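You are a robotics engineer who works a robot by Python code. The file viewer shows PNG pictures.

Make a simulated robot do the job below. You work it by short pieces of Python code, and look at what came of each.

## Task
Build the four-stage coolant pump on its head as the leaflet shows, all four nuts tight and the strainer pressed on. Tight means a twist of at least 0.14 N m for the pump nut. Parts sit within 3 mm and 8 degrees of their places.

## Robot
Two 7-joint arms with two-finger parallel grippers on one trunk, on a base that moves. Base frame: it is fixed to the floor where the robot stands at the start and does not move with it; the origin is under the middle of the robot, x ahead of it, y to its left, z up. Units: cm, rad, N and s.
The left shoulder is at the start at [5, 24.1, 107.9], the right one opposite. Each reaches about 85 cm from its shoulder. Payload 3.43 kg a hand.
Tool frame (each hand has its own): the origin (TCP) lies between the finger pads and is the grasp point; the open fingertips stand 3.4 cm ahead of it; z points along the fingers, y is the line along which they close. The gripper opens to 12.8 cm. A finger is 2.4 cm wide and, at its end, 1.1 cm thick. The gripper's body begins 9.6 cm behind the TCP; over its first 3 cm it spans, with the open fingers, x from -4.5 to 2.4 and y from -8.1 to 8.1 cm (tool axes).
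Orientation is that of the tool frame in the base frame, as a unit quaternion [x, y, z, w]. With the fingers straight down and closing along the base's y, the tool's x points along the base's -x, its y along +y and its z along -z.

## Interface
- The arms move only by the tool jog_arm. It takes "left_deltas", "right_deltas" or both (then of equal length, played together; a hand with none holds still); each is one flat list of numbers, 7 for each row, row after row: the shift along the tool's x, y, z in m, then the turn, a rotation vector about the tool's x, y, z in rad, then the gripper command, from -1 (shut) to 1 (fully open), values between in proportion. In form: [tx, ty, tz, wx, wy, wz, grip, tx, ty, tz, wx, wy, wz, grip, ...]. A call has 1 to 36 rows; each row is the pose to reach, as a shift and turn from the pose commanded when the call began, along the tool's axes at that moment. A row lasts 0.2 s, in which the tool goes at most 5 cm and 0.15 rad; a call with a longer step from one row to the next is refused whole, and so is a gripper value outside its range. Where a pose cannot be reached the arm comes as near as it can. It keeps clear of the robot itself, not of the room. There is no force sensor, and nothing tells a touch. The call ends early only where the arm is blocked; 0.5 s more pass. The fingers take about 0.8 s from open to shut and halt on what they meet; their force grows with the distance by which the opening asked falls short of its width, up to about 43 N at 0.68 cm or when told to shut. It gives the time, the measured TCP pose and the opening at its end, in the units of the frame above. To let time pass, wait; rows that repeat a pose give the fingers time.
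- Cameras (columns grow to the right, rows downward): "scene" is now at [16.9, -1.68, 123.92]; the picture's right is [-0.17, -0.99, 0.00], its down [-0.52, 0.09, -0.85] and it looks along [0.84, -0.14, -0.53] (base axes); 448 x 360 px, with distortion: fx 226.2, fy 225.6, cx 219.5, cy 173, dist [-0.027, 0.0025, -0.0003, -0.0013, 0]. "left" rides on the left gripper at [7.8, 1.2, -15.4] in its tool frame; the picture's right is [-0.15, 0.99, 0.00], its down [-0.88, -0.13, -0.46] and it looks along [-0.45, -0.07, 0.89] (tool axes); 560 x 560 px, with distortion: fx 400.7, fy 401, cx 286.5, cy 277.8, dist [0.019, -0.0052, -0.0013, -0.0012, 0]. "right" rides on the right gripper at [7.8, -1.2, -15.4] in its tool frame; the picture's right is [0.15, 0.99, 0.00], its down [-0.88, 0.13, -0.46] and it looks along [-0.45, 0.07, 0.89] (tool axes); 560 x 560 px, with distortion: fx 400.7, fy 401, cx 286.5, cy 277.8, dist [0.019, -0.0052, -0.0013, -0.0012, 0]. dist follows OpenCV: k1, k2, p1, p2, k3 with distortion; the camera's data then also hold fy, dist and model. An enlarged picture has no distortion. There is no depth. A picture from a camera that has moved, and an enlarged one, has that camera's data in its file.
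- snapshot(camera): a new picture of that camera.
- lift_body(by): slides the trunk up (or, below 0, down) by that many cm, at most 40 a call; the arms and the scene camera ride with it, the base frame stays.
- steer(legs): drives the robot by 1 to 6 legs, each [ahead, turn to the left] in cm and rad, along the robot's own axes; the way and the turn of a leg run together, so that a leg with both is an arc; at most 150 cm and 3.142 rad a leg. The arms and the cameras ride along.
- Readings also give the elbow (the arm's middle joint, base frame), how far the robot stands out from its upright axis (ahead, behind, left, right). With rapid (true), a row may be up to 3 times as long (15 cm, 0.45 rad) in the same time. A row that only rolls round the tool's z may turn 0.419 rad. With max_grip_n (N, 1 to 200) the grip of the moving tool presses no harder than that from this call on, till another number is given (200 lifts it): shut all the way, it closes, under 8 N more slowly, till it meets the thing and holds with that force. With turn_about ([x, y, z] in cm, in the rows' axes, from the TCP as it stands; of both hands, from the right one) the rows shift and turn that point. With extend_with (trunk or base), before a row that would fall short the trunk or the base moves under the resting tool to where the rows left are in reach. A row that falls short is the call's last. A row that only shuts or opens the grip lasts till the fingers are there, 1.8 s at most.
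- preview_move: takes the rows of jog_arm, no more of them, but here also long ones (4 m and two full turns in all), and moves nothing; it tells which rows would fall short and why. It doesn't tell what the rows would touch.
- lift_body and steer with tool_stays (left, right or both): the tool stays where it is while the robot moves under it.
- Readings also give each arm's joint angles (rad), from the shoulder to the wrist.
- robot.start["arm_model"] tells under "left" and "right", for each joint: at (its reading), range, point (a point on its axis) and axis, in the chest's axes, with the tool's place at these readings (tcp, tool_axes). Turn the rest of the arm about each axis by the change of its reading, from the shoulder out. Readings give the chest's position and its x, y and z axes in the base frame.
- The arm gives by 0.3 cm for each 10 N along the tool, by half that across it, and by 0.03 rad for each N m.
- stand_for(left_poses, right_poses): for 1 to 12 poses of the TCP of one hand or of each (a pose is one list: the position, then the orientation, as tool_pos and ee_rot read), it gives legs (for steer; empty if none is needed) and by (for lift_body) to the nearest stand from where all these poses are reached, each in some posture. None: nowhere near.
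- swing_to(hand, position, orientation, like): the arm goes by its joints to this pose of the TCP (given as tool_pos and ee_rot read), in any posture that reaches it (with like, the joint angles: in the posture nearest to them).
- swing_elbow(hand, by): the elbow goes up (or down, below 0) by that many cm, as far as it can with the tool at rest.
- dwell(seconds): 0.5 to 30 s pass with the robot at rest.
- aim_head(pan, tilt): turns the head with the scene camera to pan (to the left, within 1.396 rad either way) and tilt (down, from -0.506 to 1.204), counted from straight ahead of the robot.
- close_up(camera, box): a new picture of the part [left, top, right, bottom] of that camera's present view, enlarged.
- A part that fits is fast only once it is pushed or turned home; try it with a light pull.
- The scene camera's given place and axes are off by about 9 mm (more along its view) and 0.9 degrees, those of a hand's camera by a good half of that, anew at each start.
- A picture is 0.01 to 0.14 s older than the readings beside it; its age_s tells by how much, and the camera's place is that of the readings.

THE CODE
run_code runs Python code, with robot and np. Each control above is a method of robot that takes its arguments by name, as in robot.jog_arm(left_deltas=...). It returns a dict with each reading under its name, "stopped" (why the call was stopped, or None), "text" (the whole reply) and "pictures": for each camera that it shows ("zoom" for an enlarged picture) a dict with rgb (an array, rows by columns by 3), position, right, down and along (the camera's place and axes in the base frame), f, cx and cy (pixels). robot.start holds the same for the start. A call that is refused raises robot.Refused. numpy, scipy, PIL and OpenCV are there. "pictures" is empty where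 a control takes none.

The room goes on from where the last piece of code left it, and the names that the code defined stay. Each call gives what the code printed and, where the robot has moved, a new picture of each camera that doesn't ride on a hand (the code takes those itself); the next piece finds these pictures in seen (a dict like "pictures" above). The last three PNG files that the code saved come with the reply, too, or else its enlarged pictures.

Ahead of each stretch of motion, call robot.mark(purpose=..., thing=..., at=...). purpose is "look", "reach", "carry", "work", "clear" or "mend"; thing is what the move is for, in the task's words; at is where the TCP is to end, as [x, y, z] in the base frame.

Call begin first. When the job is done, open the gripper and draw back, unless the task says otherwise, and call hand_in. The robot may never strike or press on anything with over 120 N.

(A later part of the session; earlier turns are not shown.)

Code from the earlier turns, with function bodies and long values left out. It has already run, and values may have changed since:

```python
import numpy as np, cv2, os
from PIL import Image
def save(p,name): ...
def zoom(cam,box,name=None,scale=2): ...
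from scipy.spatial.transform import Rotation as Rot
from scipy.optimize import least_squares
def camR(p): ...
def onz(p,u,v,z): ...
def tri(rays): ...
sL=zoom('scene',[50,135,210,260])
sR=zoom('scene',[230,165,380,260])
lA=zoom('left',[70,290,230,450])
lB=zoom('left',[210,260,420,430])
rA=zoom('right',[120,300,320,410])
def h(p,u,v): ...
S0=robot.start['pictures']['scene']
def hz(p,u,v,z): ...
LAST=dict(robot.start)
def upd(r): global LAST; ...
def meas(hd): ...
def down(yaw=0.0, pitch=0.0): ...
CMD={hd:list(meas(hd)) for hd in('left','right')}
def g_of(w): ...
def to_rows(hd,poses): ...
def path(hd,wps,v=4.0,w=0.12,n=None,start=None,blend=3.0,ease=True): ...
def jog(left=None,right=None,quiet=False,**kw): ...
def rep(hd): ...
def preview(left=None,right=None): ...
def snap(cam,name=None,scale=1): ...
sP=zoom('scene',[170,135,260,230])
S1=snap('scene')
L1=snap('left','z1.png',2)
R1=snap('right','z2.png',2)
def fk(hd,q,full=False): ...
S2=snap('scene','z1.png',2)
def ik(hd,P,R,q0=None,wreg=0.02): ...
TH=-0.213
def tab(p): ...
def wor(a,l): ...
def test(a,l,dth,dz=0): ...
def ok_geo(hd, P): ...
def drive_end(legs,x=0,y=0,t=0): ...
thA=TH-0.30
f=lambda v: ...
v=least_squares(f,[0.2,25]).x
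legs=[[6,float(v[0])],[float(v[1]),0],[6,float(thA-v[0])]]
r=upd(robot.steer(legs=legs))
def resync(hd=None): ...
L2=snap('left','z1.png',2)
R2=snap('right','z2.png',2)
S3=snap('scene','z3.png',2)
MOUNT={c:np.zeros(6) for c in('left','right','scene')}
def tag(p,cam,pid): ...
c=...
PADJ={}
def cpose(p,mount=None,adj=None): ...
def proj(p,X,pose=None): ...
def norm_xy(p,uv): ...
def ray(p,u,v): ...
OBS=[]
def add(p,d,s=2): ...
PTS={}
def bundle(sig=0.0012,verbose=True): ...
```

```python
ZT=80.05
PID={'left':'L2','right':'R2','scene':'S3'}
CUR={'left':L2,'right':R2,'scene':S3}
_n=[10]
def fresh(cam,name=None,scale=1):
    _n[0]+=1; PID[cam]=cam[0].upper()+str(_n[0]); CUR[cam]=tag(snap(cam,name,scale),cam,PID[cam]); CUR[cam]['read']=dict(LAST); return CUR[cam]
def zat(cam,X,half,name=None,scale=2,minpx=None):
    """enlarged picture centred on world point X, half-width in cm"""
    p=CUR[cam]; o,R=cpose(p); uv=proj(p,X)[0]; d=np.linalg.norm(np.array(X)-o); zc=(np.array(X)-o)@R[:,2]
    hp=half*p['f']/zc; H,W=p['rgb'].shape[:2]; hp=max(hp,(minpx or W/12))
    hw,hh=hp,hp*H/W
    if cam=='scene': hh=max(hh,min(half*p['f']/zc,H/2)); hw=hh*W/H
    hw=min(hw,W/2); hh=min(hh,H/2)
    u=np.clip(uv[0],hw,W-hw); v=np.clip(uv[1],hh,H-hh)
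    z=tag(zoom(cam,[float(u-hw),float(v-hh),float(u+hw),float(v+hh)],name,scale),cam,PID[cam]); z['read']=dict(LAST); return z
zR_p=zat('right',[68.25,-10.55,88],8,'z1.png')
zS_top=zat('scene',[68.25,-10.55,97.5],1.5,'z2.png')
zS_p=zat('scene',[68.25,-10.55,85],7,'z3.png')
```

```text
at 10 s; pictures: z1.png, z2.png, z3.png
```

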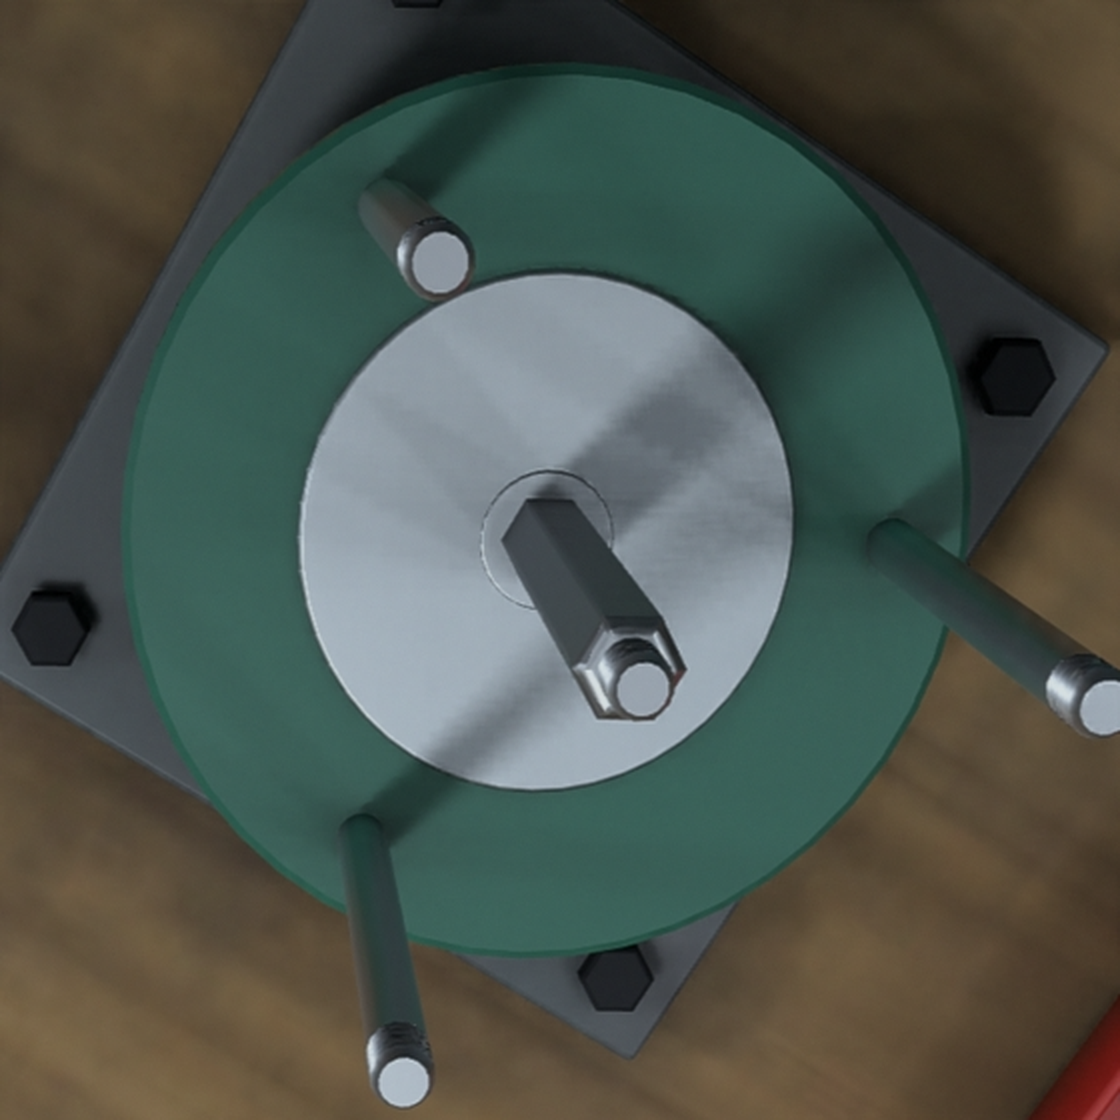

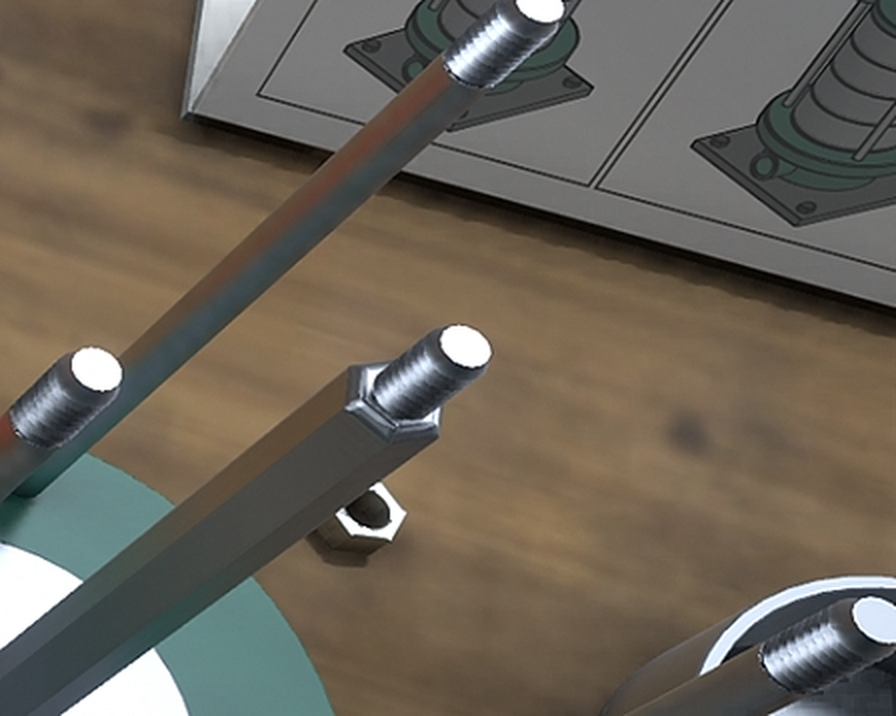

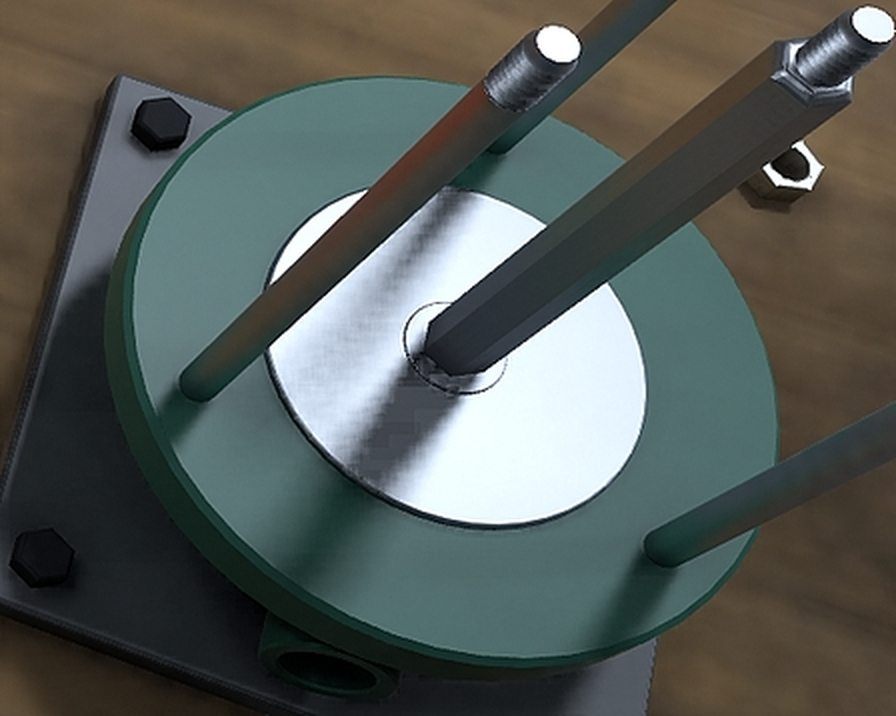

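```python
from scipy.ndimage import map_coordinates, gaussian_filter
def imgf(p,ch=None):
    key='_f'+str(ch)
    if key not in p:
        a=np.sqrt(p['rgb'].astype(np.float32)/255.)*255
        if ch=='red': g=(a[...,0]-a[...,1])*2
        elif ch=='green': g=(a[...,1]-a[...,0])*2
        elif ch=='blue': g=(a[...,2]-a[...,0])*2
        else: g=a.mean(2)
        p[key]=gaussian_filter(g,0.9)
    return p[key]
def circ(r,n=120,a0=0,a1=2*np.pi):
    t=np.linspace(a0,a1,n,endpoint=False); d=np.c_[np.cos(t),np.sin(t),0*t]; return d*r,d
def hexa(af,ang,n=8):
    P=[];N=[]
    for k in range(6):
        a=ang+k*np.pi/3; d=np.array([np.cos(a),np.sin(a),0]); t=np.array([-d[1],d[0],0])
        for s in np.linspace(-.75,.75,n): P.append(d*af/2+t*s*af/2*np.tan(np.pi/6)); N.append(d)
    return np.array(P),np.array(N)
def pxn(p,X,N):
    uv=proj(p,X); T=np.cross([0,0,1.],N); t=proj(p,X+0.01*T)-uv; t/=np.linalg.norm(t,axis=1)[:,None]
    n=np.c_[t[:,1],-t[:,0]]; o=proj(p,X+0.01*N)-uv; n*=np.sign((n*o).sum(1))[:,None]; return uv,n
def grad_at(p,uv,n,pol,ch):
    g=imgf(p,ch); H,W=g.shape
    a=map_coordinates(g,[uv[...,1]+.6*n[...,1],uv[...,0]+.6*n[...,0]],order=1,mode='nearest')-map_coordinates(g,[uv[...,1]-.6*n[...,1],uv[...,0]-.6*n[...,0]],order=1,mode='nearest')
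    a=np.abs(a) if pol==0 else a*pol
    return a*((uv[...,0]>2)&(uv[...,0]<W-3)&(uv[...,1]>2)&(uv[...,1]<H-3))
def find_edges(p,X,N,pol,ch,sr,thr=3):
    uv,n=pxn(p,X,N); s=np.arange(-sr,sr+.01,.25)
    G=grad_at(p,uv[:,None,:]+s[None,:,None]*n[:,None,:],np.repeat(n[:,None,:],len(s),1),pol,ch)
    k=G.argmax(1); gm=G.max(1); ok=(gm>thr)&(k>0)&(k<len(s)-1)
    w=np.clip(G-0.6*gm[:,None],0,None)*(np.abs(np.arange(len(s))[None]-k[:,None])<=8); off=(w*s).sum(1)/np.maximum(w.sum(1),1e-9)
    return uv+off[:,None]*n,n,ok
def fit(p,C,size,pol=0,ch=None,kind='c',ang=0.,rng=0.2,drng=0.0,free=True,arc=(0,2*np.pi),arng=0.0,thr=3,Rw=None,keep=None):
    """fit level circle (radius=size) or hexagon (across flats=size) at the height of C. pol=+1: brighter outside"""
    C=np.array(C,float); o,R=cpose(p); pxcm=p['f']/((C-o)@R[:,2])
    def mk(s,a):
        X,N=(circ(s,120,*arc) if kind=='c' else hexa(s,a))
        if keep is not None: m=keep(X); X,N=X[m],N[m]
        return X,N
    st=max(0.8/pxcm,rng/14); gs=np.arange(-int(rng/st),int(rng/st)+1)*st; D=np.array([[x,y,0] for x in gs for y in gs]); best=(-1,)
    J=np.c_[proj(p,C+[.1,0,0])[0]-proj(p,C)[0],proj(p,C+[0,.1,0])[0]-proj(p,C)[0]]/.1; duv=D[:,:2]@J.T
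    for s in (size+np.arange(-int(drng/st),int(drng/st)+1)*st):
      for a in (ang+np.arange(-int(arng/.07),int(arng/.07)+1)*.07):
        X,N=mk(s,a); uv,n=pxn(p,X+C,N); sc=np.clip(grad_at(p,uv[None]+duv[:,None],np.broadcast_to(n,(len(D),)+n.shape),pol,ch),-5,20).mean(1)
        k=sc.argmax()
        if sc[k]>best[0]: best=(sc[k],C+D[k],s,a)
    sc,C,s,a=best
    for sr in(3,2):
        X,N=mk(s,a); E,n,ok=find_edges(p,X+C,N,pol,ch,sr,thr)
        if ok.sum()<8: return dict(C=C,size=s,ang=a,n=0,rms=9,score=sc,E=E[ok],X=X+C,p=p)
        q=norm_xy(p,E[ok]); d=np.c_[q,np.ones(len(q))]@R.T; W=o+d*((C[2]-o[2])/d[:,2])[:,None]
        def f(x):
            v=W[:,:2]-x[:2]; ss=x[2] if free else size
            if kind=='c': return np.r_[(np.linalg.norm(v,axis=1)-ss)*pxcm,1e-3*(x[2]-s),1e-3*(x[3]-a)]
            th=np.arctan2(N[ok,1],N[ok,0])+x[3]-a
            return np.r_[(v[:,0]*np.cos(th)+v[:,1]*np.sin(th)-ss/2)*pxcm,1e-3*(x[2]-s),1e-3*(x[3]-a)]
        r=least_squares(f,[C[0],C[1],s,a],loss='cauchy',f_scale=0.4); C=np.r_[r.x[:2],C[2]]; s=r.x[2] if free else size; a=r.x[3]
    e=r.fun[:-2]; inl=np.abs(e)<1.0
    return dict(C=C,size=s,ang=a,n=round(inl.sum()/len(X),2),rms=float(np.sqrt((e[inl]**2).mean())) if inl.any() else 9,score=sc,E=E[ok][inl],X=mk(s,a)[0]+C,p=p)
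def pf(n,F): print('%-9s'%n,F['p']['pid'],F['C'],'size %.3f'%F['size'],'ang %.1f'%(np.degrees(F['ang'])%60),'n',F['n'],'rms %.2f'%F['rms'])
def draw(p,fits=(),curves=(),pts=(),scale=2,size=None):
    im=cv2.resize(p['rgb'],None,fx=scale,fy=scale,interpolation=cv2.INTER_CUBIC)
    def dot(uv,c,r=1):
        for u,v in uv:
            if abs(u)<5e3 and abs(v)<5e3: cv2.circle(im,(int(round((u+.5)*scale-.5)),int(round((v+.5)*scale-.5))),r,c,-1)
    for F in fits: dot(proj(p,F['X']),(255,0,255)); dot(F['E'],(0,255,0))
    for X in curves: dot(proj(p,X),(255,255,0))
    for X in pts: dot(proj(p,X),(255,0,0),2)
    if size: im=cv2.resize(im,(size,int(size*im.shape[0]/im.shape[1])),interpolation=cv2.INTER_AREA)
    return im
def sheet(ims,name,cols=3):
    Hh=max(i.shape[0] for i in ims); Ww=max(i.shape[1] for i in ims); rows=-(-len(ims)//cols); S=np.zeros((rows*Hh,min(cols,len(ims))*Ww,3),np.uint8)
    for k,i in enumerate(ims): S[k//cols*Hh:k//cols*Hh+i.shape[0],k%cols*Ww:k%cols*Ww+i.shape[1]]=i
    Image.fromarray(S).save(name)
def inview(cam,X,m=10):
    p=CUR[cam]; uv=proj(p,X)[0]; H,W=p['rgb'].shape[:2]; return m<uv[0]<W-m and m<uv[1]<(H*0.76 if cam=='scene' else H*.74)
Z2={}
cand=dict(gasket=([95,-8.6,80.1],5),chA=(PTS['chAh']+[0,0,1.5],5.3),chB=(PTS['chBh']+[0,0,1.5],5.3),chC=(PTS['chCh']+[0,0,1.5],5.3),chD=(PTS['chDh']+[0,0,1.5],5.3),impA=(PTS['impA'],4.3),impB=(PTS['impB'],4.3),impC=(PTS['impC'],4.3),slvA=(PTS['slvA'],2),slvC=(PTS['slvC'],2),nut1=(PTS['nut1'],2),nut2=(PTS['nut2'],2),nut3=(PTS['nut3'],2),nut4=(PTS['nut4'],2),cover=([95.35,9.97,81],6.5),strainer=([67,-38.5,82],3),rodFL=(PTS['rodFL'],1),rodFR=(PTS['rodFR'],1),rodB=(PTS['rodB'],1),shaft=(PTS['shaft'],1),head=([68.25,-10.55,85],7))
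for k,(X,hf) in cand.items():
    for cam in CUR:
        if inview(cam,X): Z2[k,cam]=zat(cam,X,hf)
print(list(Z2))
sheet([draw(Z2[k],scale=1) for k in [('gasket','left'),('gasket','right'),('gasket','scene'),('chD','right'),('chC','scene'),('chA','left')]],'z1.png')
sheet([draw(Z2[k],scale=1) for k in [('impB','left'),('impC','right'),('impB','scene'),('cover','right'),('slvA','left'),('nut4','right')]],'z2.png')
```

```text
[('gasket', 'left'), ('gasket', 'right'), ('gasket', 'scene'), ('chA', 'left'), ('chA', 'right'), ('chA', 'scene'), ('chB', 'left'), ('chB', 'right'), ('chB', 'scene'), ('chC', 'scene'), ('chD', 'right'), ('chD', 'scene'), ('impA', 'left'), ('impA', 'scene'), ('impB', 'left'), ('impB', 'right'), ('impB', 'scene'), ('impC', 'left'), ('impC', 'right'), ('impC', 'scene'), ('slvA', 'left'), ('slvA', 'right'), ('slvA', 'scene'), ('slvC', 'right'), ('nut1', 'left'), ('nut1', 'right'), ('nut1', 'scene'), ('nut2', 'left'), ('nut2', 'right'), ('nut2', 'scene'), ('nut3', 'left'), ('nut3', 'right'), ('nut3', 'scene'), ('nut4', 'right'), ('nut4', 'scene'), ('cover', 'left'), ('cover', 'right'), ('cover', 'scene'), ('strainer', 'right'), ('rodFL', 'right'), ('rodFL', 'scene'), ('rodFR', 'right'), ('rodFR', 'scene'), ('rodB', 'right'), ('rodB', 'scene'), ('shaft', 'right'), ('shaft', 'scene'), ('head', 'right'), ('head', 'scene')]
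at 10 s; pictures: z1.png, z2.png
```

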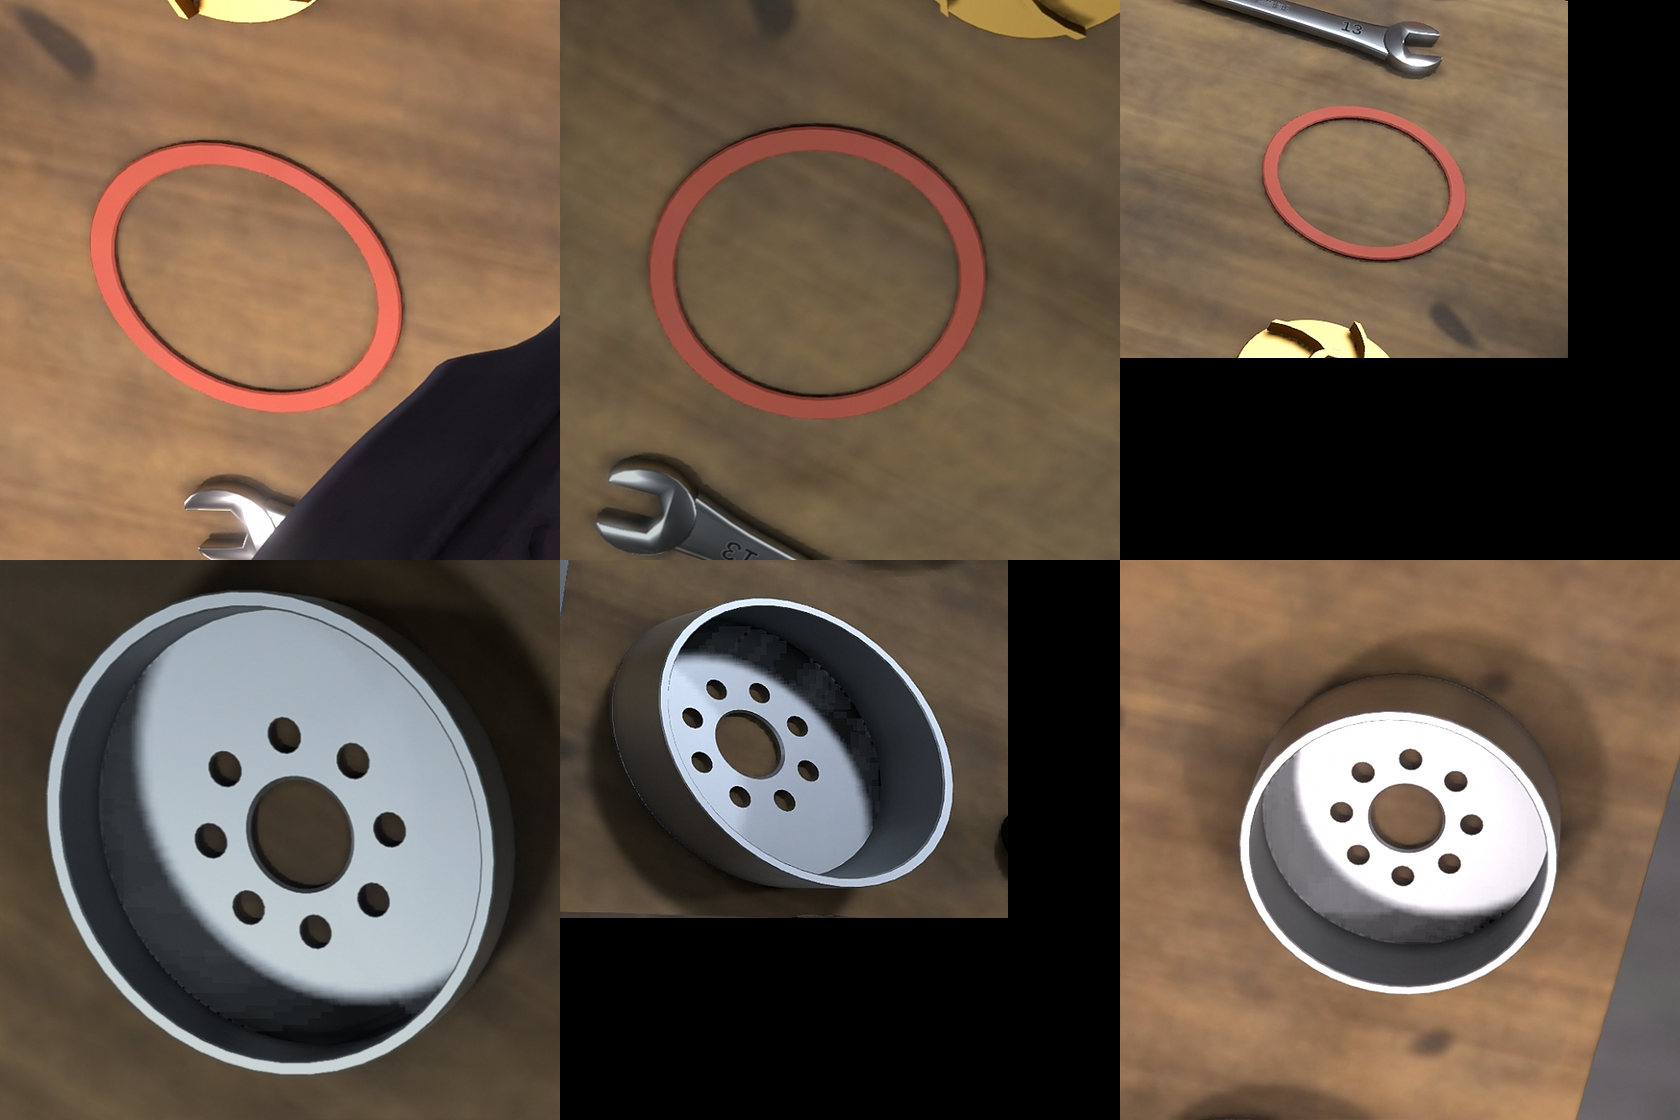

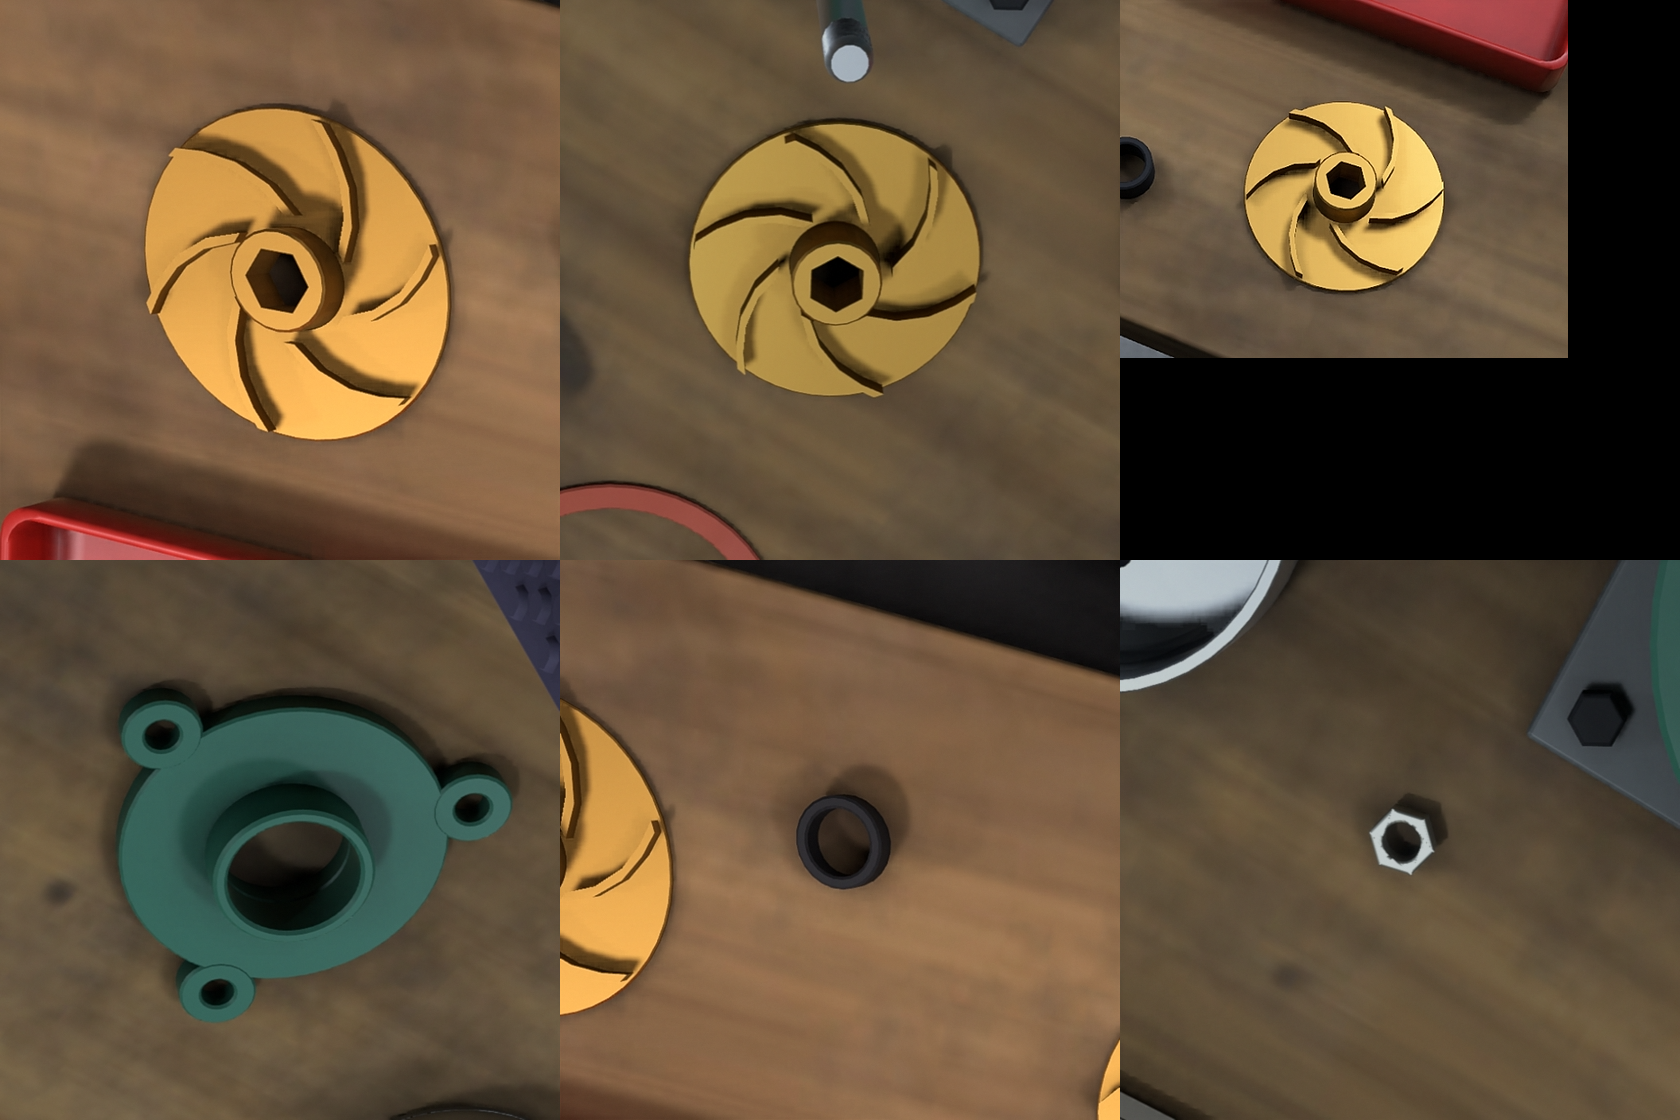

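```python
FF={}
def dofit(name,key,cam,C,size,**kw):
    if (key,cam) in Z2:
        F=fit(Z2[key,cam],C,size,**kw); FF[name,cam]=F; pf(name,F); return F
for cam in CUR:
    dofit('gasket','gasket',cam,[95,-8.6,80.25],4.3,pol=-1,ch='red',rng=.8,drng=.4)
for k in 'ABCD':
    for cam in CUR:
        dofit('ch%srim'%k,'ch'+k,cam,np.r_[PTS['ch%sh'%k][:2],83.0],4.4,pol=-1,rng=.7,drng=.3)
        dofit('ch%sh'%k,'ch'+k,cam,np.r_[PTS['ch%sh'%k][:2],80.4],1.08,pol=1,rng=.4,drng=.1)
for k in 'ABC':
    for cam in CUR: dofit('imp'+k,'imp'+k,cam,PTS['imp'+k],1.25,kind='h',pol=1,rng=.3,arng=.52)
for k in '1234':
    for cam in CUR: dofit('nut'+k,'nut'+k,cam,PTS['nut'+k],1.3,kind='h',pol=-1,rng=.3,arng=.52)
for k in ['rodFL','rodFR','rodB','shaft']:
    for cam in CUR: dofit(k,k,cam,PTS[k],.28,pol=-1,rng=.2,drng=.05)
for cam in CUR: dofit('spig','head',cam,[68.25,-10.55,84.8],3.6,pol=-1,rng=.7,drng=.3); dofit('collar','head',cam,[68.25,-10.55,85.0],.95,pol=0,rng=.4,drng=.1)
sheet([draw(FF[k]['p'],[FF[k]],scale=1,size=400) for k in [('gasket','right'),('chDrim','right'),('chArim','scene'),('chBrim','left'),('impB','left'),('nut4','right'),('spig','scene'),('shaft','scene')]],'z1.png',4)
```

```text
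gasket    L2 [94.976 -9.472 80.25 ] size 4.522 ang 0.0 n 1.0 rms 0.38
gasket    R2 [95.031 -9.245 80.25 ] size 4.533 ang 0.0 n 0.89 rms 0.40
gasket    S3 [94.991 -9.477 80.25 ] size 4.545 ang 0.0 n 1.0 rms 0.44
chArim    L2 [91.721 26.099 83.   ] size 4.482 ang 0.0 n 1.0 rms 0.15
chAh      L2 [91.775 26.099 80.4  ] size 1.132 ang 0.0 n 1.0 rms 0.07
chArim    R2 [91.402 25.683 83.   ] size 4.062 ang 0.0 n 0.12 rms 0.40
chAh      R2 [90.919 26.033 80.4  ] size 1.059 ang 0.0 n 0.22 rms 0.38
chArim    S3 [91.737 26.117 83.   ] size 4.498 ang 0.0 n 1.0 rms 0.36
chAh      S3 [91.777 26.141 80.4  ] size 1.070 ang 0.0 n 0.92 rms 0.44
chBrim    L2 [106.962  20.774  83.   ] size 4.485 ang 0.0 n 0.99 rms 0.30
chBh      L2 [106.968  20.788  80.4  ] size 1.073 ang 0.0 n 0.66 rms 0.36
chBrim    R2 [107.057  21.076  83.   ] size 4.517 ang 0.0 n 0.5 rms 0.37
chBh      R2 [107.086  21.135  80.4  ] size 1.065 ang 0.0 n 0.77 rms 0.32
chBrim    S3 [106.921  20.764  83.   ] size 4.488 ang 0.0 n 0.73 rms 0.36
chBh      S3 [107.023  20.804  80.4  ] size 1.074 ang 0.0 n 0.77 rms 0.38
chCrim    S3 [ 57.823 -22.191  83.   ] size 4.455 ang 0.0 n 1.0 rms 0.21
chCh      S3 [ 57.853 -22.263  80.4  ] size 1.134 ang 0.0 n 1.0 rms 0.06
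chDrim    R2 [ 71.096 -28.644  83.   ] size 4.464 ang 0.0 n 1.0 rms 0.22
chDh      R2 [ 71.124 -28.659  80.4  ] size 1.134 ang 0.0 n 1.0 rms 0.12
chDrim    S3 [ 71.027 -28.737  83.   ] size 4.464 ang 0.0 n 0.88 rms 0.28
chDh      S3 [ 71.047 -28.757  80.4  ] size 1.060 ang 0.0 n 0.66 rms 0.33
impA      L2 [69.245 27.35  81.861] size 1.249 ang 33.7 n 1.0 rms 0.09
impA      S3 [69.217 27.356 81.861] size 1.257 ang 33.5 n 1.0 rms 0.09
impB      L2 [63.7   10.14  81.823] size 1.254 ang 52.0 n 1.0 rms 0.08
impB      R2 [63.678 10.28  81.823] size 1.249 ang 52.3 n 1.0 rms 0.15
impB      S3 [63.655 10.144 81.823] size 1.257 ang 52.2 n 1.0 rms 0.05
impC      L2 [82.984 -7.408 82.022] size 1.244 ang 48.2 n 1.0 rms 0.07
impC      R2 [82.987 -7.423 82.022] size 1.239 ang 48.1 n 1.0 rms 0.08
impC      S3 [82.858 -7.457 82.022] size 1.248 ang 48.0 n 1.0 rms 0.06
nut1      L2 [81.321 32.203 81.079] size 1.266 ang 5.7 n 1.0 rms 0.17
nut1      R2 [81.323 32.26  81.079] size 1.259 ang 5.9 n 1.0 rms 0.25
nut1      S3 [81.219 32.11  81.079] size 1.251 ang 5.9 n 1.0 rms 0.22
nut2      L2 [81.539 27.518 80.955] size 1.262 ang 2.4 n 1.0 rms 0.21
nut2      R2 [81.543 27.661 80.955] size 1.259 ang 2.4 n 1.0 rms 0.26
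nut2      S3 [81.485 27.478 80.955] size 1.262 ang 2.1 n 1.0 rms 0.12
nut3      L2 [82.288 22.004 80.984] size 1.266 ang 57.8 n 1.0 rms 0.28
nut3      R2 [82.284 22.12  80.984] size 1.241 ang 57.5 n 0.38 rms 0.21
nut3      S3 [82.189 21.949 80.984] size 1.265 ang 57.8 n 1.0 rms 0.11
nut4      R2 [ 76.737 -20.46   80.898] size 1.242 ang 1.7 n 0.83 rms 0.16
nut4      S3 [ 76.644 -20.527  80.898] size 1.258 ang 1.3 n 0.67 rms 0.41
rodFL     R2 [66.659 -5.566 98.559] size 0.299 ang 0.0 n 1.0 rms 0.10
rodFL     S3 [66.627 -5.619 98.559] size 0.299 ang 0.0 n 1.0 rms 0.10
rodFR     R2 [ 64.784 -14.375  98.614] size 0.298 ang 0.0 n 1.0 rms 0.11
rodFR     S3 [ 64.712 -14.352  98.614] size 0.298 ang 0.0 n 1.0 rms 0.09
rodB      R2 [ 73.35  -11.581  98.554] size 0.299 ang 0.0 n 1.0 rms 0.08
rodB      S3 [ 73.323 -11.649  98.554] size 0.300 ang 0.0 n 1.0 rms 0.10
shaft     R2 [ 68.267 -10.508  97.906] size 0.298 ang 0.0 n 1.0 rms 0.09
shaft     S3 [ 68.244 -10.565  97.906] size 0.298 ang 0.0 n 1.0 rms 0.10
spig      R2 [ 68.408 -10.392  84.8  ] size 3.723 ang 0.0 n 0.94 rms 0.34
collar    R2 [ 68.372 -10.415  85.   ] size 0.993 ang 0.0 n 0.48 rms 0.40
spig      S3 [ 68.601 -10.853  84.8  ] size 3.721 ang 0.0 n 0.78 rms 0.26
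collar    S3 [ 68.489 -10.784  85.   ] size 0.989 ang 0.0 n 0.56 rms 0.45
at 10 s; pictures: z1.png
```

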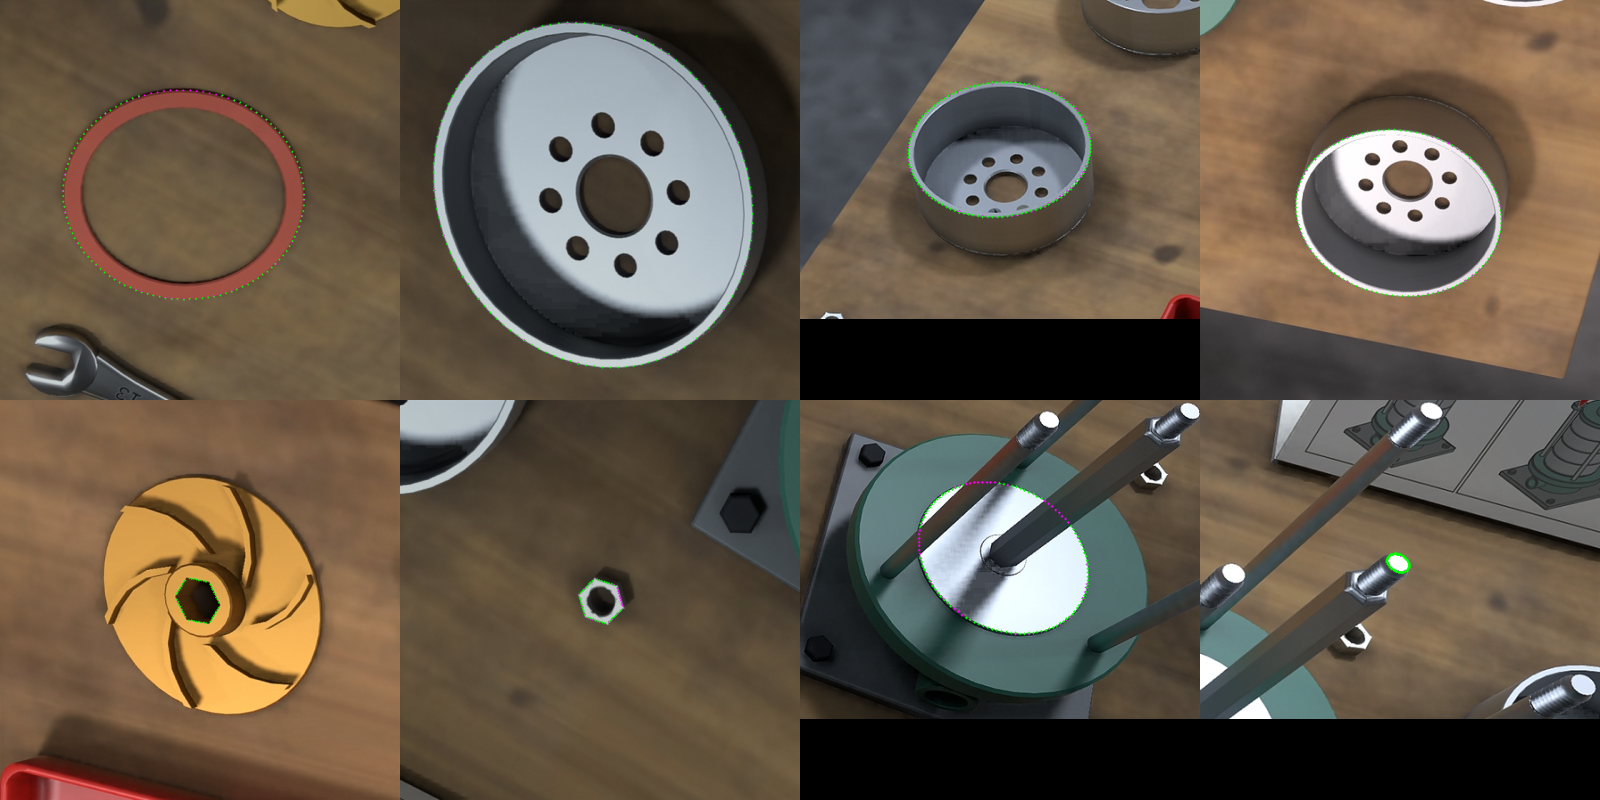

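```python
def tool_pose(p):
    rd=p['read']; hd=p['cam']; return np.array(rd[hd+'_tool_pos'],float),Rot.from_quat(rd[hd+'_ee_rot'])
FT={}
for cam in('left','right'):
    CUR[cam]['read']=dict(LAST); P,R=meas(cam)
    print(cam,'cam in tool',R.inv().apply(CUR[cam]['position']-P),R.inv().apply(camR(CUR[cam]).T))
    for s in(-1,1): FT[cam,s]=zat(cam,P+R.apply([0,s*6.4,3.0]),1.0)
ims=[]
for k,p in FT.items():
    P,R=meas(k[0]); s=k[1]
    ims.append(draw(p,pts=[P+R.apply([x,s*6.4,3.4]) for x in(-1.2,0,1.2)],scale=1))
sheet(ims,'z1.png',2)
```

```text
left cam in tool [  7.776   1.054 -15.356] [[-0.146  0.989  0.002]
 [-0.881 -0.129 -0.455]
 [-0.45  -0.068  0.891]]
right cam in tool [  7.815  -1.133 -15.55 ] [[ 0.146  0.989  0.   ]
 [-0.881  0.13  -0.456]
 [-0.451  0.066  0.89 ]]
at 10 s; pictures: z1.png
```

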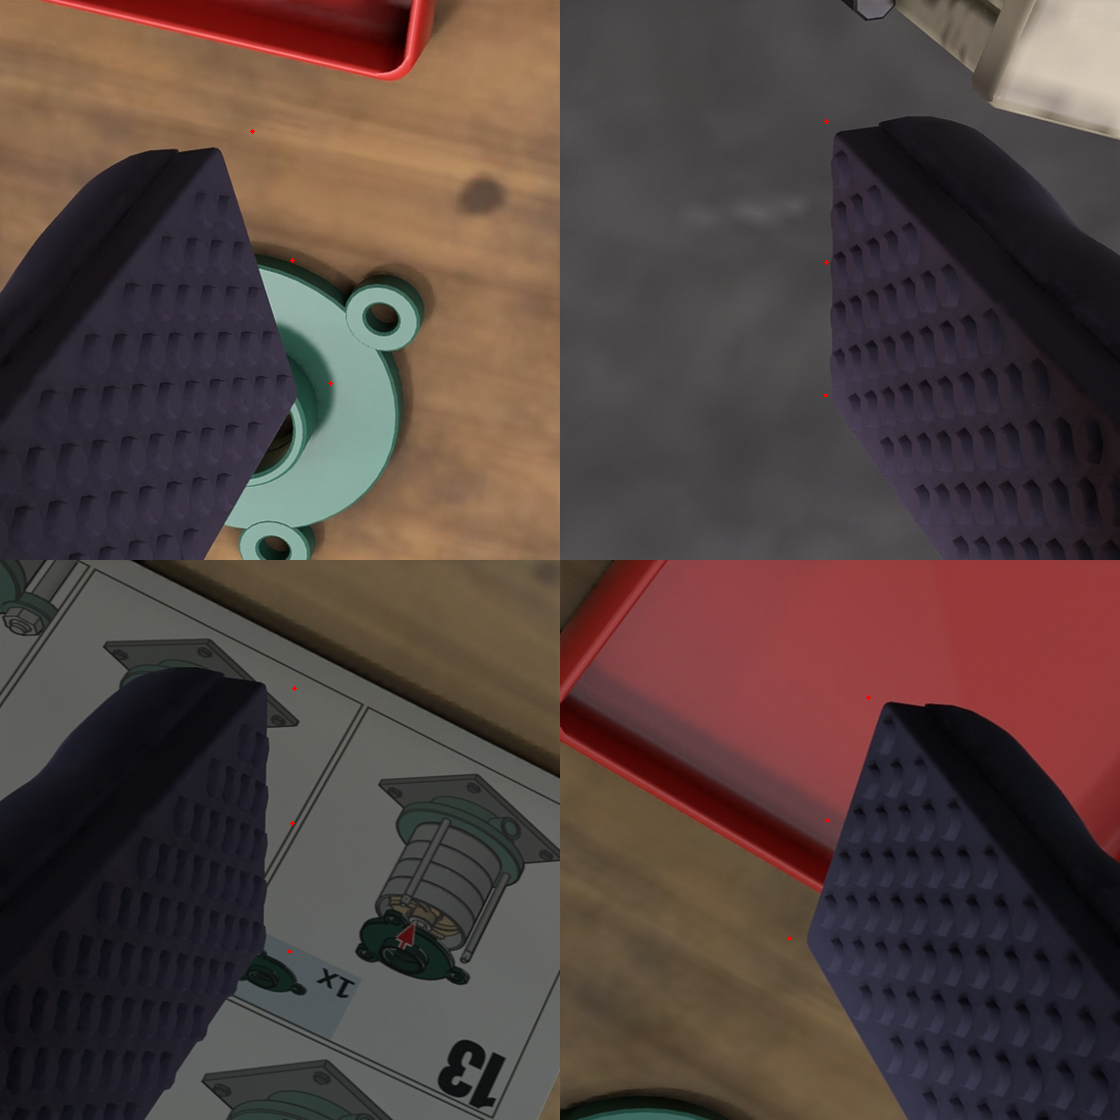

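```python
OBS=[(p,n,q,0.002) for p,n,q in OBS]
def addfit(n,F,sig=0.00025):
    global OBS
    p=F['p']; OBS=[o for o in OBS if not(o[0]['pid']==p['pid'] and o[1]==n)]
    OBS.append((p,n,norm_xy(p,proj(p,F['C'])[0])[0],sig))
for (n,cam),F in FF.items():
    if F['n']>=0.75 and n!='collar':
        if n.startswith('ch') and n.endswith('h') and F['size']<1.1: continue
        addfit(n,F,0.0006 if n=='gasket' else 0.00025)
def nomR(hd):
    s=1 if hd=='right' else -1
    r=np.array([s*.1455,.9893,0]); a=np.array([-.4523,s*.0662,.8895]); a-=r*(a@r)/(r@r); r/=np.linalg.norm(r); a/=np.linalg.norm(a); return np.c_[r,np.cross(a,r),a]
NOMT={'left':np.array([7.78,1.18,-15.38]),'right':np.array([7.78,-1.18,-15.38])}
FOBS=[]
for (cam,s),uvs in {('left',-1):[(218,148),(296,398)],('left',1):[(275,133),(273,394)],('right',-1):[(266,124),(264,385)],('right',1):[(327,142),(247,383)]}.items():
    for sx,uv in zip((1,-1),uvs): FOBS.append((cam,sx,s,12.8,norm_xy(FT[cam,s],uv)[0]))
FG=np.array([1.18,0.12,3.4])
SAMEZ=[['nut1','nut2','nut3'],['impA','impB','impC','impD'],['rodFL','rodFR','rodB'],['chArim','chBrim','chCrim','chDrim'],['chAh','chBh','chCh','chDh'],['boltFL','boltFR','boltBL','boltBR'],['ear0','ear1','ear2'],['slvA','slvB','slvC','slvD']]
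SAMEXY=[['shaft','spig']]+[['ch%srim'%k,'ch%sh'%k] for k in 'ABCD']
from scipy.sparse import lil_matrix
def bundle(verbose=True,sp=0.01,sr=0.00015):
    global FG
    names=sorted({o[1] for o in OBS}); names=[n for n in names if len({o[0]['pid'] for o in OBS if o[1]==n})>1]
    pids=sorted({o[0]['pid'] for o in OBS}); cams=['left','right','scene']; X0=[]
    for n in names:
        rs=[]
        for p,m,q,_ in OBS:
            if m==n: o,R=cpose(p); d=R@np.r_[q,1]; rs.append((o,d/np.linalg.norm(d)))
        X0.append(PTS[n] if n in PTS else tri(rs)[0])
    ob=[o for o in OBS if o[1] in names]; pi=np.array([pids.index(o[0]['pid']) for o in ob]); ni=np.array([names.index(o[1]) for o in ob]); Q=np.array([o[2] for o in ob]); SG=np.array([o[3] for o in ob])
    rp={o[0]['pid']:o[0] for o in OBS}; rp=[rp[k] for k in pids]; O0=np.array([p['position'] for p in rp],float); R0=np.array([camR(p) for p in rp]); ci=np.array([cams.index(p['cam']) for p in rp]); NP=len(pids)
    def f(x):
        M=x[:18].reshape(3,6); g=x[18:21]; A=x[21:21+6*NP].reshape(-1,6); X=x[21+6*NP:].reshape(-1,3); MR=Rot.from_rotvec(M[:,3:]).as_matrix()
        Oo=O0+np.einsum('nij,nj->ni',R0,M[ci,:3])+A[:,:3]; RR=Rot.from_rotvec(A[:,3:]).as_matrix()@R0@MR[ci]
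        Y=np.einsum('ni,nij->nj',X[ni]-Oo[pi],RR[pi]); res=[((Y[:,:2]/Y[:,2:]-Q)/SG[:,None]).ravel()]
        for cam,sx,s,op,q in FOBS:
            k=cams.index(cam); R=nomR(cam); Y=(np.array([sx*g[0],s*(op/2+g[1]),g[2]])-NOMT[cam]-R@M[k,:3])@(R@MR[k]); res.append((Y[:2]/Y[2]-q)/0.001)
        res.append((g-[1.2,.1,3.4])/[.1,.1,.04])
        res.append((M/np.array([[.35]*3+[.006]*3]*2+[[.8]*3+[.011]*3])).ravel()); res.append((A/np.array([sp]*3+[sr]*3)).ravel())
        for G in SAMEZ:
            z=np.array([X[names.index(n),2] for n in G if n in names]); res.append((z-z.mean())/.005 if len(z) else z)
        for G in SAMEXY:
            if all(n in names for n in G): res.append((X[names.index(G[0]),:2]-X[names.index(G[1]),:2])/.01)
        return np.concatenate(res)
    x0=np.r_[np.concatenate([MOUNT[c] for c in cams]),FG,np.zeros(6*NP),np.ravel(X0)]
    r=least_squares(f,x0,loss='soft_l1',f_scale=1.5,x_scale='jac',max_nfev=60); x=r.x
    MOUNT.update({c:x[6*i:6*i+6] for i,c in enumerate(cams)}); FG=x[18:21]; A=x[21:21+6*NP].reshape(-1,6); PADJ.update(dict(zip(pids,A))); PTS.update(dict(zip(names,x[21+6*NP:].reshape(-1,3))))
    e=r.fun[:2*len(ob)].reshape(-1,2); print('rms',np.sqrt((e**2).mean()),'fine',np.sqrt((e[SG<.001]**2).mean()),'finger',np.sqrt((r.fun[2*len(ob):2*len(ob)+2*len(FOBS)]**2).mean()),FG,'maxadj',np.abs(A).max(0)*[1,1,1,1e3,1e3,1e3])
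    for o,ee in zip(ob,e):
        if np.linalg.norm(ee)>3: print('out',o[0]['pid'],o[1],ee)
    sd=np.sqrt(np.diag(np.linalg.pinv(r.jac.T@r.jac)))
    for i,c in enumerate(cams): print(c,MOUNT[c]*[1,1,1,1e3,1e3,1e3],'sd',sd[6*i:6*i+6]*[1,1,1,1e3,1e3,1e3])
    if verbose: print('; '.join('%s %s'%(n,np.round(PTS[n],2)) for n in names))
bundle()
sheet([np.zeros((8,8,3),np.uint8)],'z1.png')
```

```text
rms 0.7774993721095942 fine 0.40277959874004915 finger 0.998085406058529 [1.181 0.18  3.391] maxadj [0.005 0.015 0.006 0.183 0.081 0.097]
out R1 slvB [1.811 3.351]
out S2 impB [-2.879 -1.284]
left [ 0.003 -0.152  0.068 -1.1   -7.756 -3.323] sd [0.023 0.031 0.076 0.987 0.827 0.723]
right [-0.295 -0.051 -0.583 -1.603 -4.686 -2.295] sd [0.024 0.028 0.077 0.87  0.9   0.78 ]
scene [-1.013 -1.125  1.268 -1.972 -4.004  5.751] sd [0.05  0.043 0.063 0.825 0.828 0.681]
boltBL [74.81 -6.17 81.35]; boltFL [63.91 -3.88 81.35]; boltFR [ 61.57 -14.89  81.35]; cBL [118.48  27.79  80.01]; cFL [62.72 39.6  79.97]; chAh [91.53 26.04 80.59]; chArim [91.53 26.04 83.08]; chBh [106.68  20.72  80.59]; chCh [ 57.72 -22.19  80.59]; chDh [ 70.92 -28.74  80.59]; chDrim [ 70.92 -28.74  83.08]; ear0 [92.94  5.16 81.11]; ear1 [92.29 14.26 81.11]; ear2 [100.54  10.24  81.11]; gasket [94.71 -9.41 80.44]; impA [69.11 27.31 81.93]; impB [63.55 10.15 81.93]; impC [82.85 -7.51 81.93]; impD [ 54.58 -40.63  81.93]; nut1 [81.22 32.14 80.94]; nut2 [81.4  27.45 80.94]; nut3 [82.14 21.94 80.94]; nut4 [ 76.57 -20.56  80.91]; r1a [ 74.16 -45.1   80.97]; r2a [ 70.3  -44.34  80.89]; rodB [ 73.23 -11.6   98.63]; rodFL [66.56 -5.57 98.63]; rodFR [ 64.68 -14.37  98.63]; shaft [ 68.17 -10.52  97.98]; slvA [63.02 18.02 81.29]; slvB [ 56.23 -31.19  81.29]; slvC [ 72.49 -40.38  81.29]; spig [ 68.18 -10.53  85.49]; washer [ 63.52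 -46.69  80.94]
at 10 s; pictures: z1.png
```

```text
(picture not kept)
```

```python
def ortho(p,c,half,z,n=120,ch=None):
    g=np.linspace(-half,half,n); X=np.array(np.meshgrid(g,g)).reshape(2,-1).T+c; uv=proj(p,np.c_[X,np.full(len(X),z)])
    a=map_coordinates(imgf(p,ch),[uv[:,1],uv[:,0]],order=1,mode='nearest').reshape(n,n); return a
def zplane(pa,pb,c,half,zs):
    out=[]
    for z in zs:
        a=ortho(pa,c,half,z); b=ortho(pb,c,half,z); a=gaussian_filter(a,1.5)-gaussian_filter(a,10); b=gaussian_filter(b,1.5)-gaussian_filter(b,10); out.append((a*b).sum()/np.sqrt((a*a).sum()*(b*b).sum()))
    k=int(np.argmax(out)); return round(zs[k],2),round(out[k],3)
zs=np.arange(79.4,81,.02)
for c in ([94.7,-9.4],[87.5,-14.5],[88,2],[85,12]):
    X=np.r_[c,80.2]; print(c,zplane(zat('left',X,3),zat('right',X,3),np.array(c),2.3,zs))
print('board bl',tri([h(R2,468,463),h(S3,722,250)]))
o,d=ray(S1,236.5,89.5); print('board top-left ray',[o+d*t for t in(75,80,85)])
o,d=h(R2,335,757); print([o+d*t for t in(35,40,45)]); o,d=h(S3,862,2); print([o+d*t for t in(45,50,55)])
TH=-0.2085; EA=np.array([np.cos(TH),np.sin(TH)]); EL=np.array([-np.sin(TH),np.cos(TH)]); O=PTS['cFL'][:2]-48.1*EL
print({k:np.round(tab(PTS[k]),1).tolist() for k in['shaft','gasket','cFL','chBh']},tab(LAST['chest position']))
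def true_tcp(p):
    hd=p['cam']; R=camR(p)@nomR(hd).T; return np.array(p['position'])-R@NOMT[hd],Rot.from_matrix(R)
print(true_tcp(CUR['right'])[0],meas('right')[0],true_tcp(CUR['right'])[1].as_euler('zyx'))
Y0=np.radians(-12.05); PC=np.array([68.17,-10.52]); G=PTS['gasket']
def pv(hd,wps):
    poses=[(np.array(w[0],float),w[1],1.) for w in wps]; return preview(**{hd:poses})
pv('right',[((G[0],G[1],92),down(Y0)),((G[0],G[1],83.5),down(Y0)),((G[0]-5,G[1],104),down(Y0)),((*PC,104),down(Y0)),((*PC,96),down(Y0)),((*PC,89.3),down(Y0))])
sheet([np.zeros((8,8,3),np.uint8)],'z1.png')
```

```text
[94.7, -9.4] (np.float64(80.32), np.float32(0.956))
[87.5, -14.5] (np.float64(80.28), np.float32(0.951))
[88, 2] (np.float64(80.34), np.float32(0.988))
[85, 12] (np.float64(80.8), np.float32(0.088))
board bl (array([ 85.651, -17.959,  81.018]), [0.15, 0.15])
board top-left ray [array([ 90.055, -18.355, 109.1  ]), array([ 94.811, -19.515, 108.086]), array([ 99.568, -20.675, 107.071])]
[array([ 87.509, -19.294, 110.837]), array([ 90.959, -19.598, 107.231]), array([ 94.409, -19.902, 103.624])]
[array([ 83.434, -11.217, 109.403]), array([ 87.436, -13.566, 107.542]), array([ 91.439, -15.915, 105.682])]
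{'shaft': [15.7, 0.2], 'gasket': [41.4, 6.8], 'cFL': [0.0, 48.1], 'chBh': [46.9, 38.7]} [-22.336   9.296]
[ 70.973 -14.215 120.197] [ 71.04 -14.25 120.04] [ 2.958 -0.001  3.141]
every row is in reach
at 10 s; pictures: scene, z1.png
```

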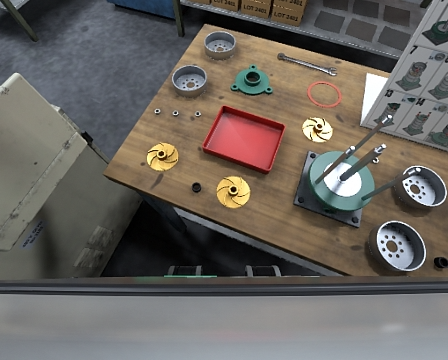

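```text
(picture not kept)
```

```python
ZT=80.30
def W3(a,l,z): return np.r_[wor(a,l),z]
def seg(a,b,n=20): return np.linspace(a,b,n)
OBST={'board':np.concatenate([seg(W3(34.3,l,81),W3(42.3,l,108.4),25) for l in np.arange(-3.3,-42,-1.5)]+[seg(W3(34.3,-3.3,80.6),W3(48,-3.3,80.6))]),
      'rods':np.concatenate([seg(np.r_[PTS[k][:2],85],PTS[k],25) for k in('rodB','rodFL','rodFR','shaft')])}
def clear(poses,skip=()):
    out={}
    for i,(p,R,g) in enumerate(poses):
        w=(g+1)/2*12.8
        boxes={'fing+':([-1.2,w/2,-9.6],[1.2,w/2+2.0,3.4]),'fing-':([-1.2,-w/2-2.0,-9.6],[1.2,-w/2,3.4]),'body':([-4.5,-8.1,-12.6],[2.4,8.1,-9.6]),'upper':([-5.5,-6,-28],[10.5,6,-12.6])}
        for n,X in OBST.items():
            if n in skip: continue
            Y=R.inv().apply(X-p)
            for b,(lo,hi) in boxes.items():
                d=np.linalg.norm(np.maximum(np.maximum(np.array(lo)-Y,Y-np.array(hi)),0),axis=1).min()
                if n not in out or d<out[n][0]: out[n]=(round(float(d),2),b,i)
    return out
def sync(hd,name=None,scale=1):
    p=fresh(hd,name,scale); return true_tcp(p)
CMD['right']=list(true_tcp(CUR['right'])); CMD['left']=list(true_tcp(CUR['left']))
D=np.radians
pp=path('right',[(W3(30,8,110),down(D(-70)),g_of(11)),(np.r_[G[:2],99],down(D(-102)),g_of(10.4)),(np.r_[G[:2],90],None,None)],w=0.14)
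print(len(pp),clear(pp)); preview(right=pp)
robot.mark(purpose='reach',thing='gasket',at=[94.7,-9.4,83.7])
r=upd(robot.aim_head(pan=-0.5,tilt=0.85))
r=jog(right=pp); print(r['right_elbow'])
P,R=sync('right','z1.png',2); print(P,P-CMD['right'][0],(R*CMD['right'][1].inv()).as_rotvec()); fresh('scene','z2.png',2)
```

```text
18 {'board': (4.57, 'upper', 17), 'rods': (8.49, 'fing-', 11)}
every row is in reach
right t 14.9 pos [94.84 -9.43 89.85] err [ 0.133 -0.016 -0.15 ] rot err [ 0.     0.    -0.002] open 10.39 q [1.827, 0.532, -2.164, 1.154, -1.166, 1.258, -0.689]
[71.18, -25.75, 121.75]
[94.875 -9.406 89.849] [ 0.168  0.009 -0.151] [-0.    -0.002  0.   ]
at 15 s; pictures: scene, z1.png, z2.png
```

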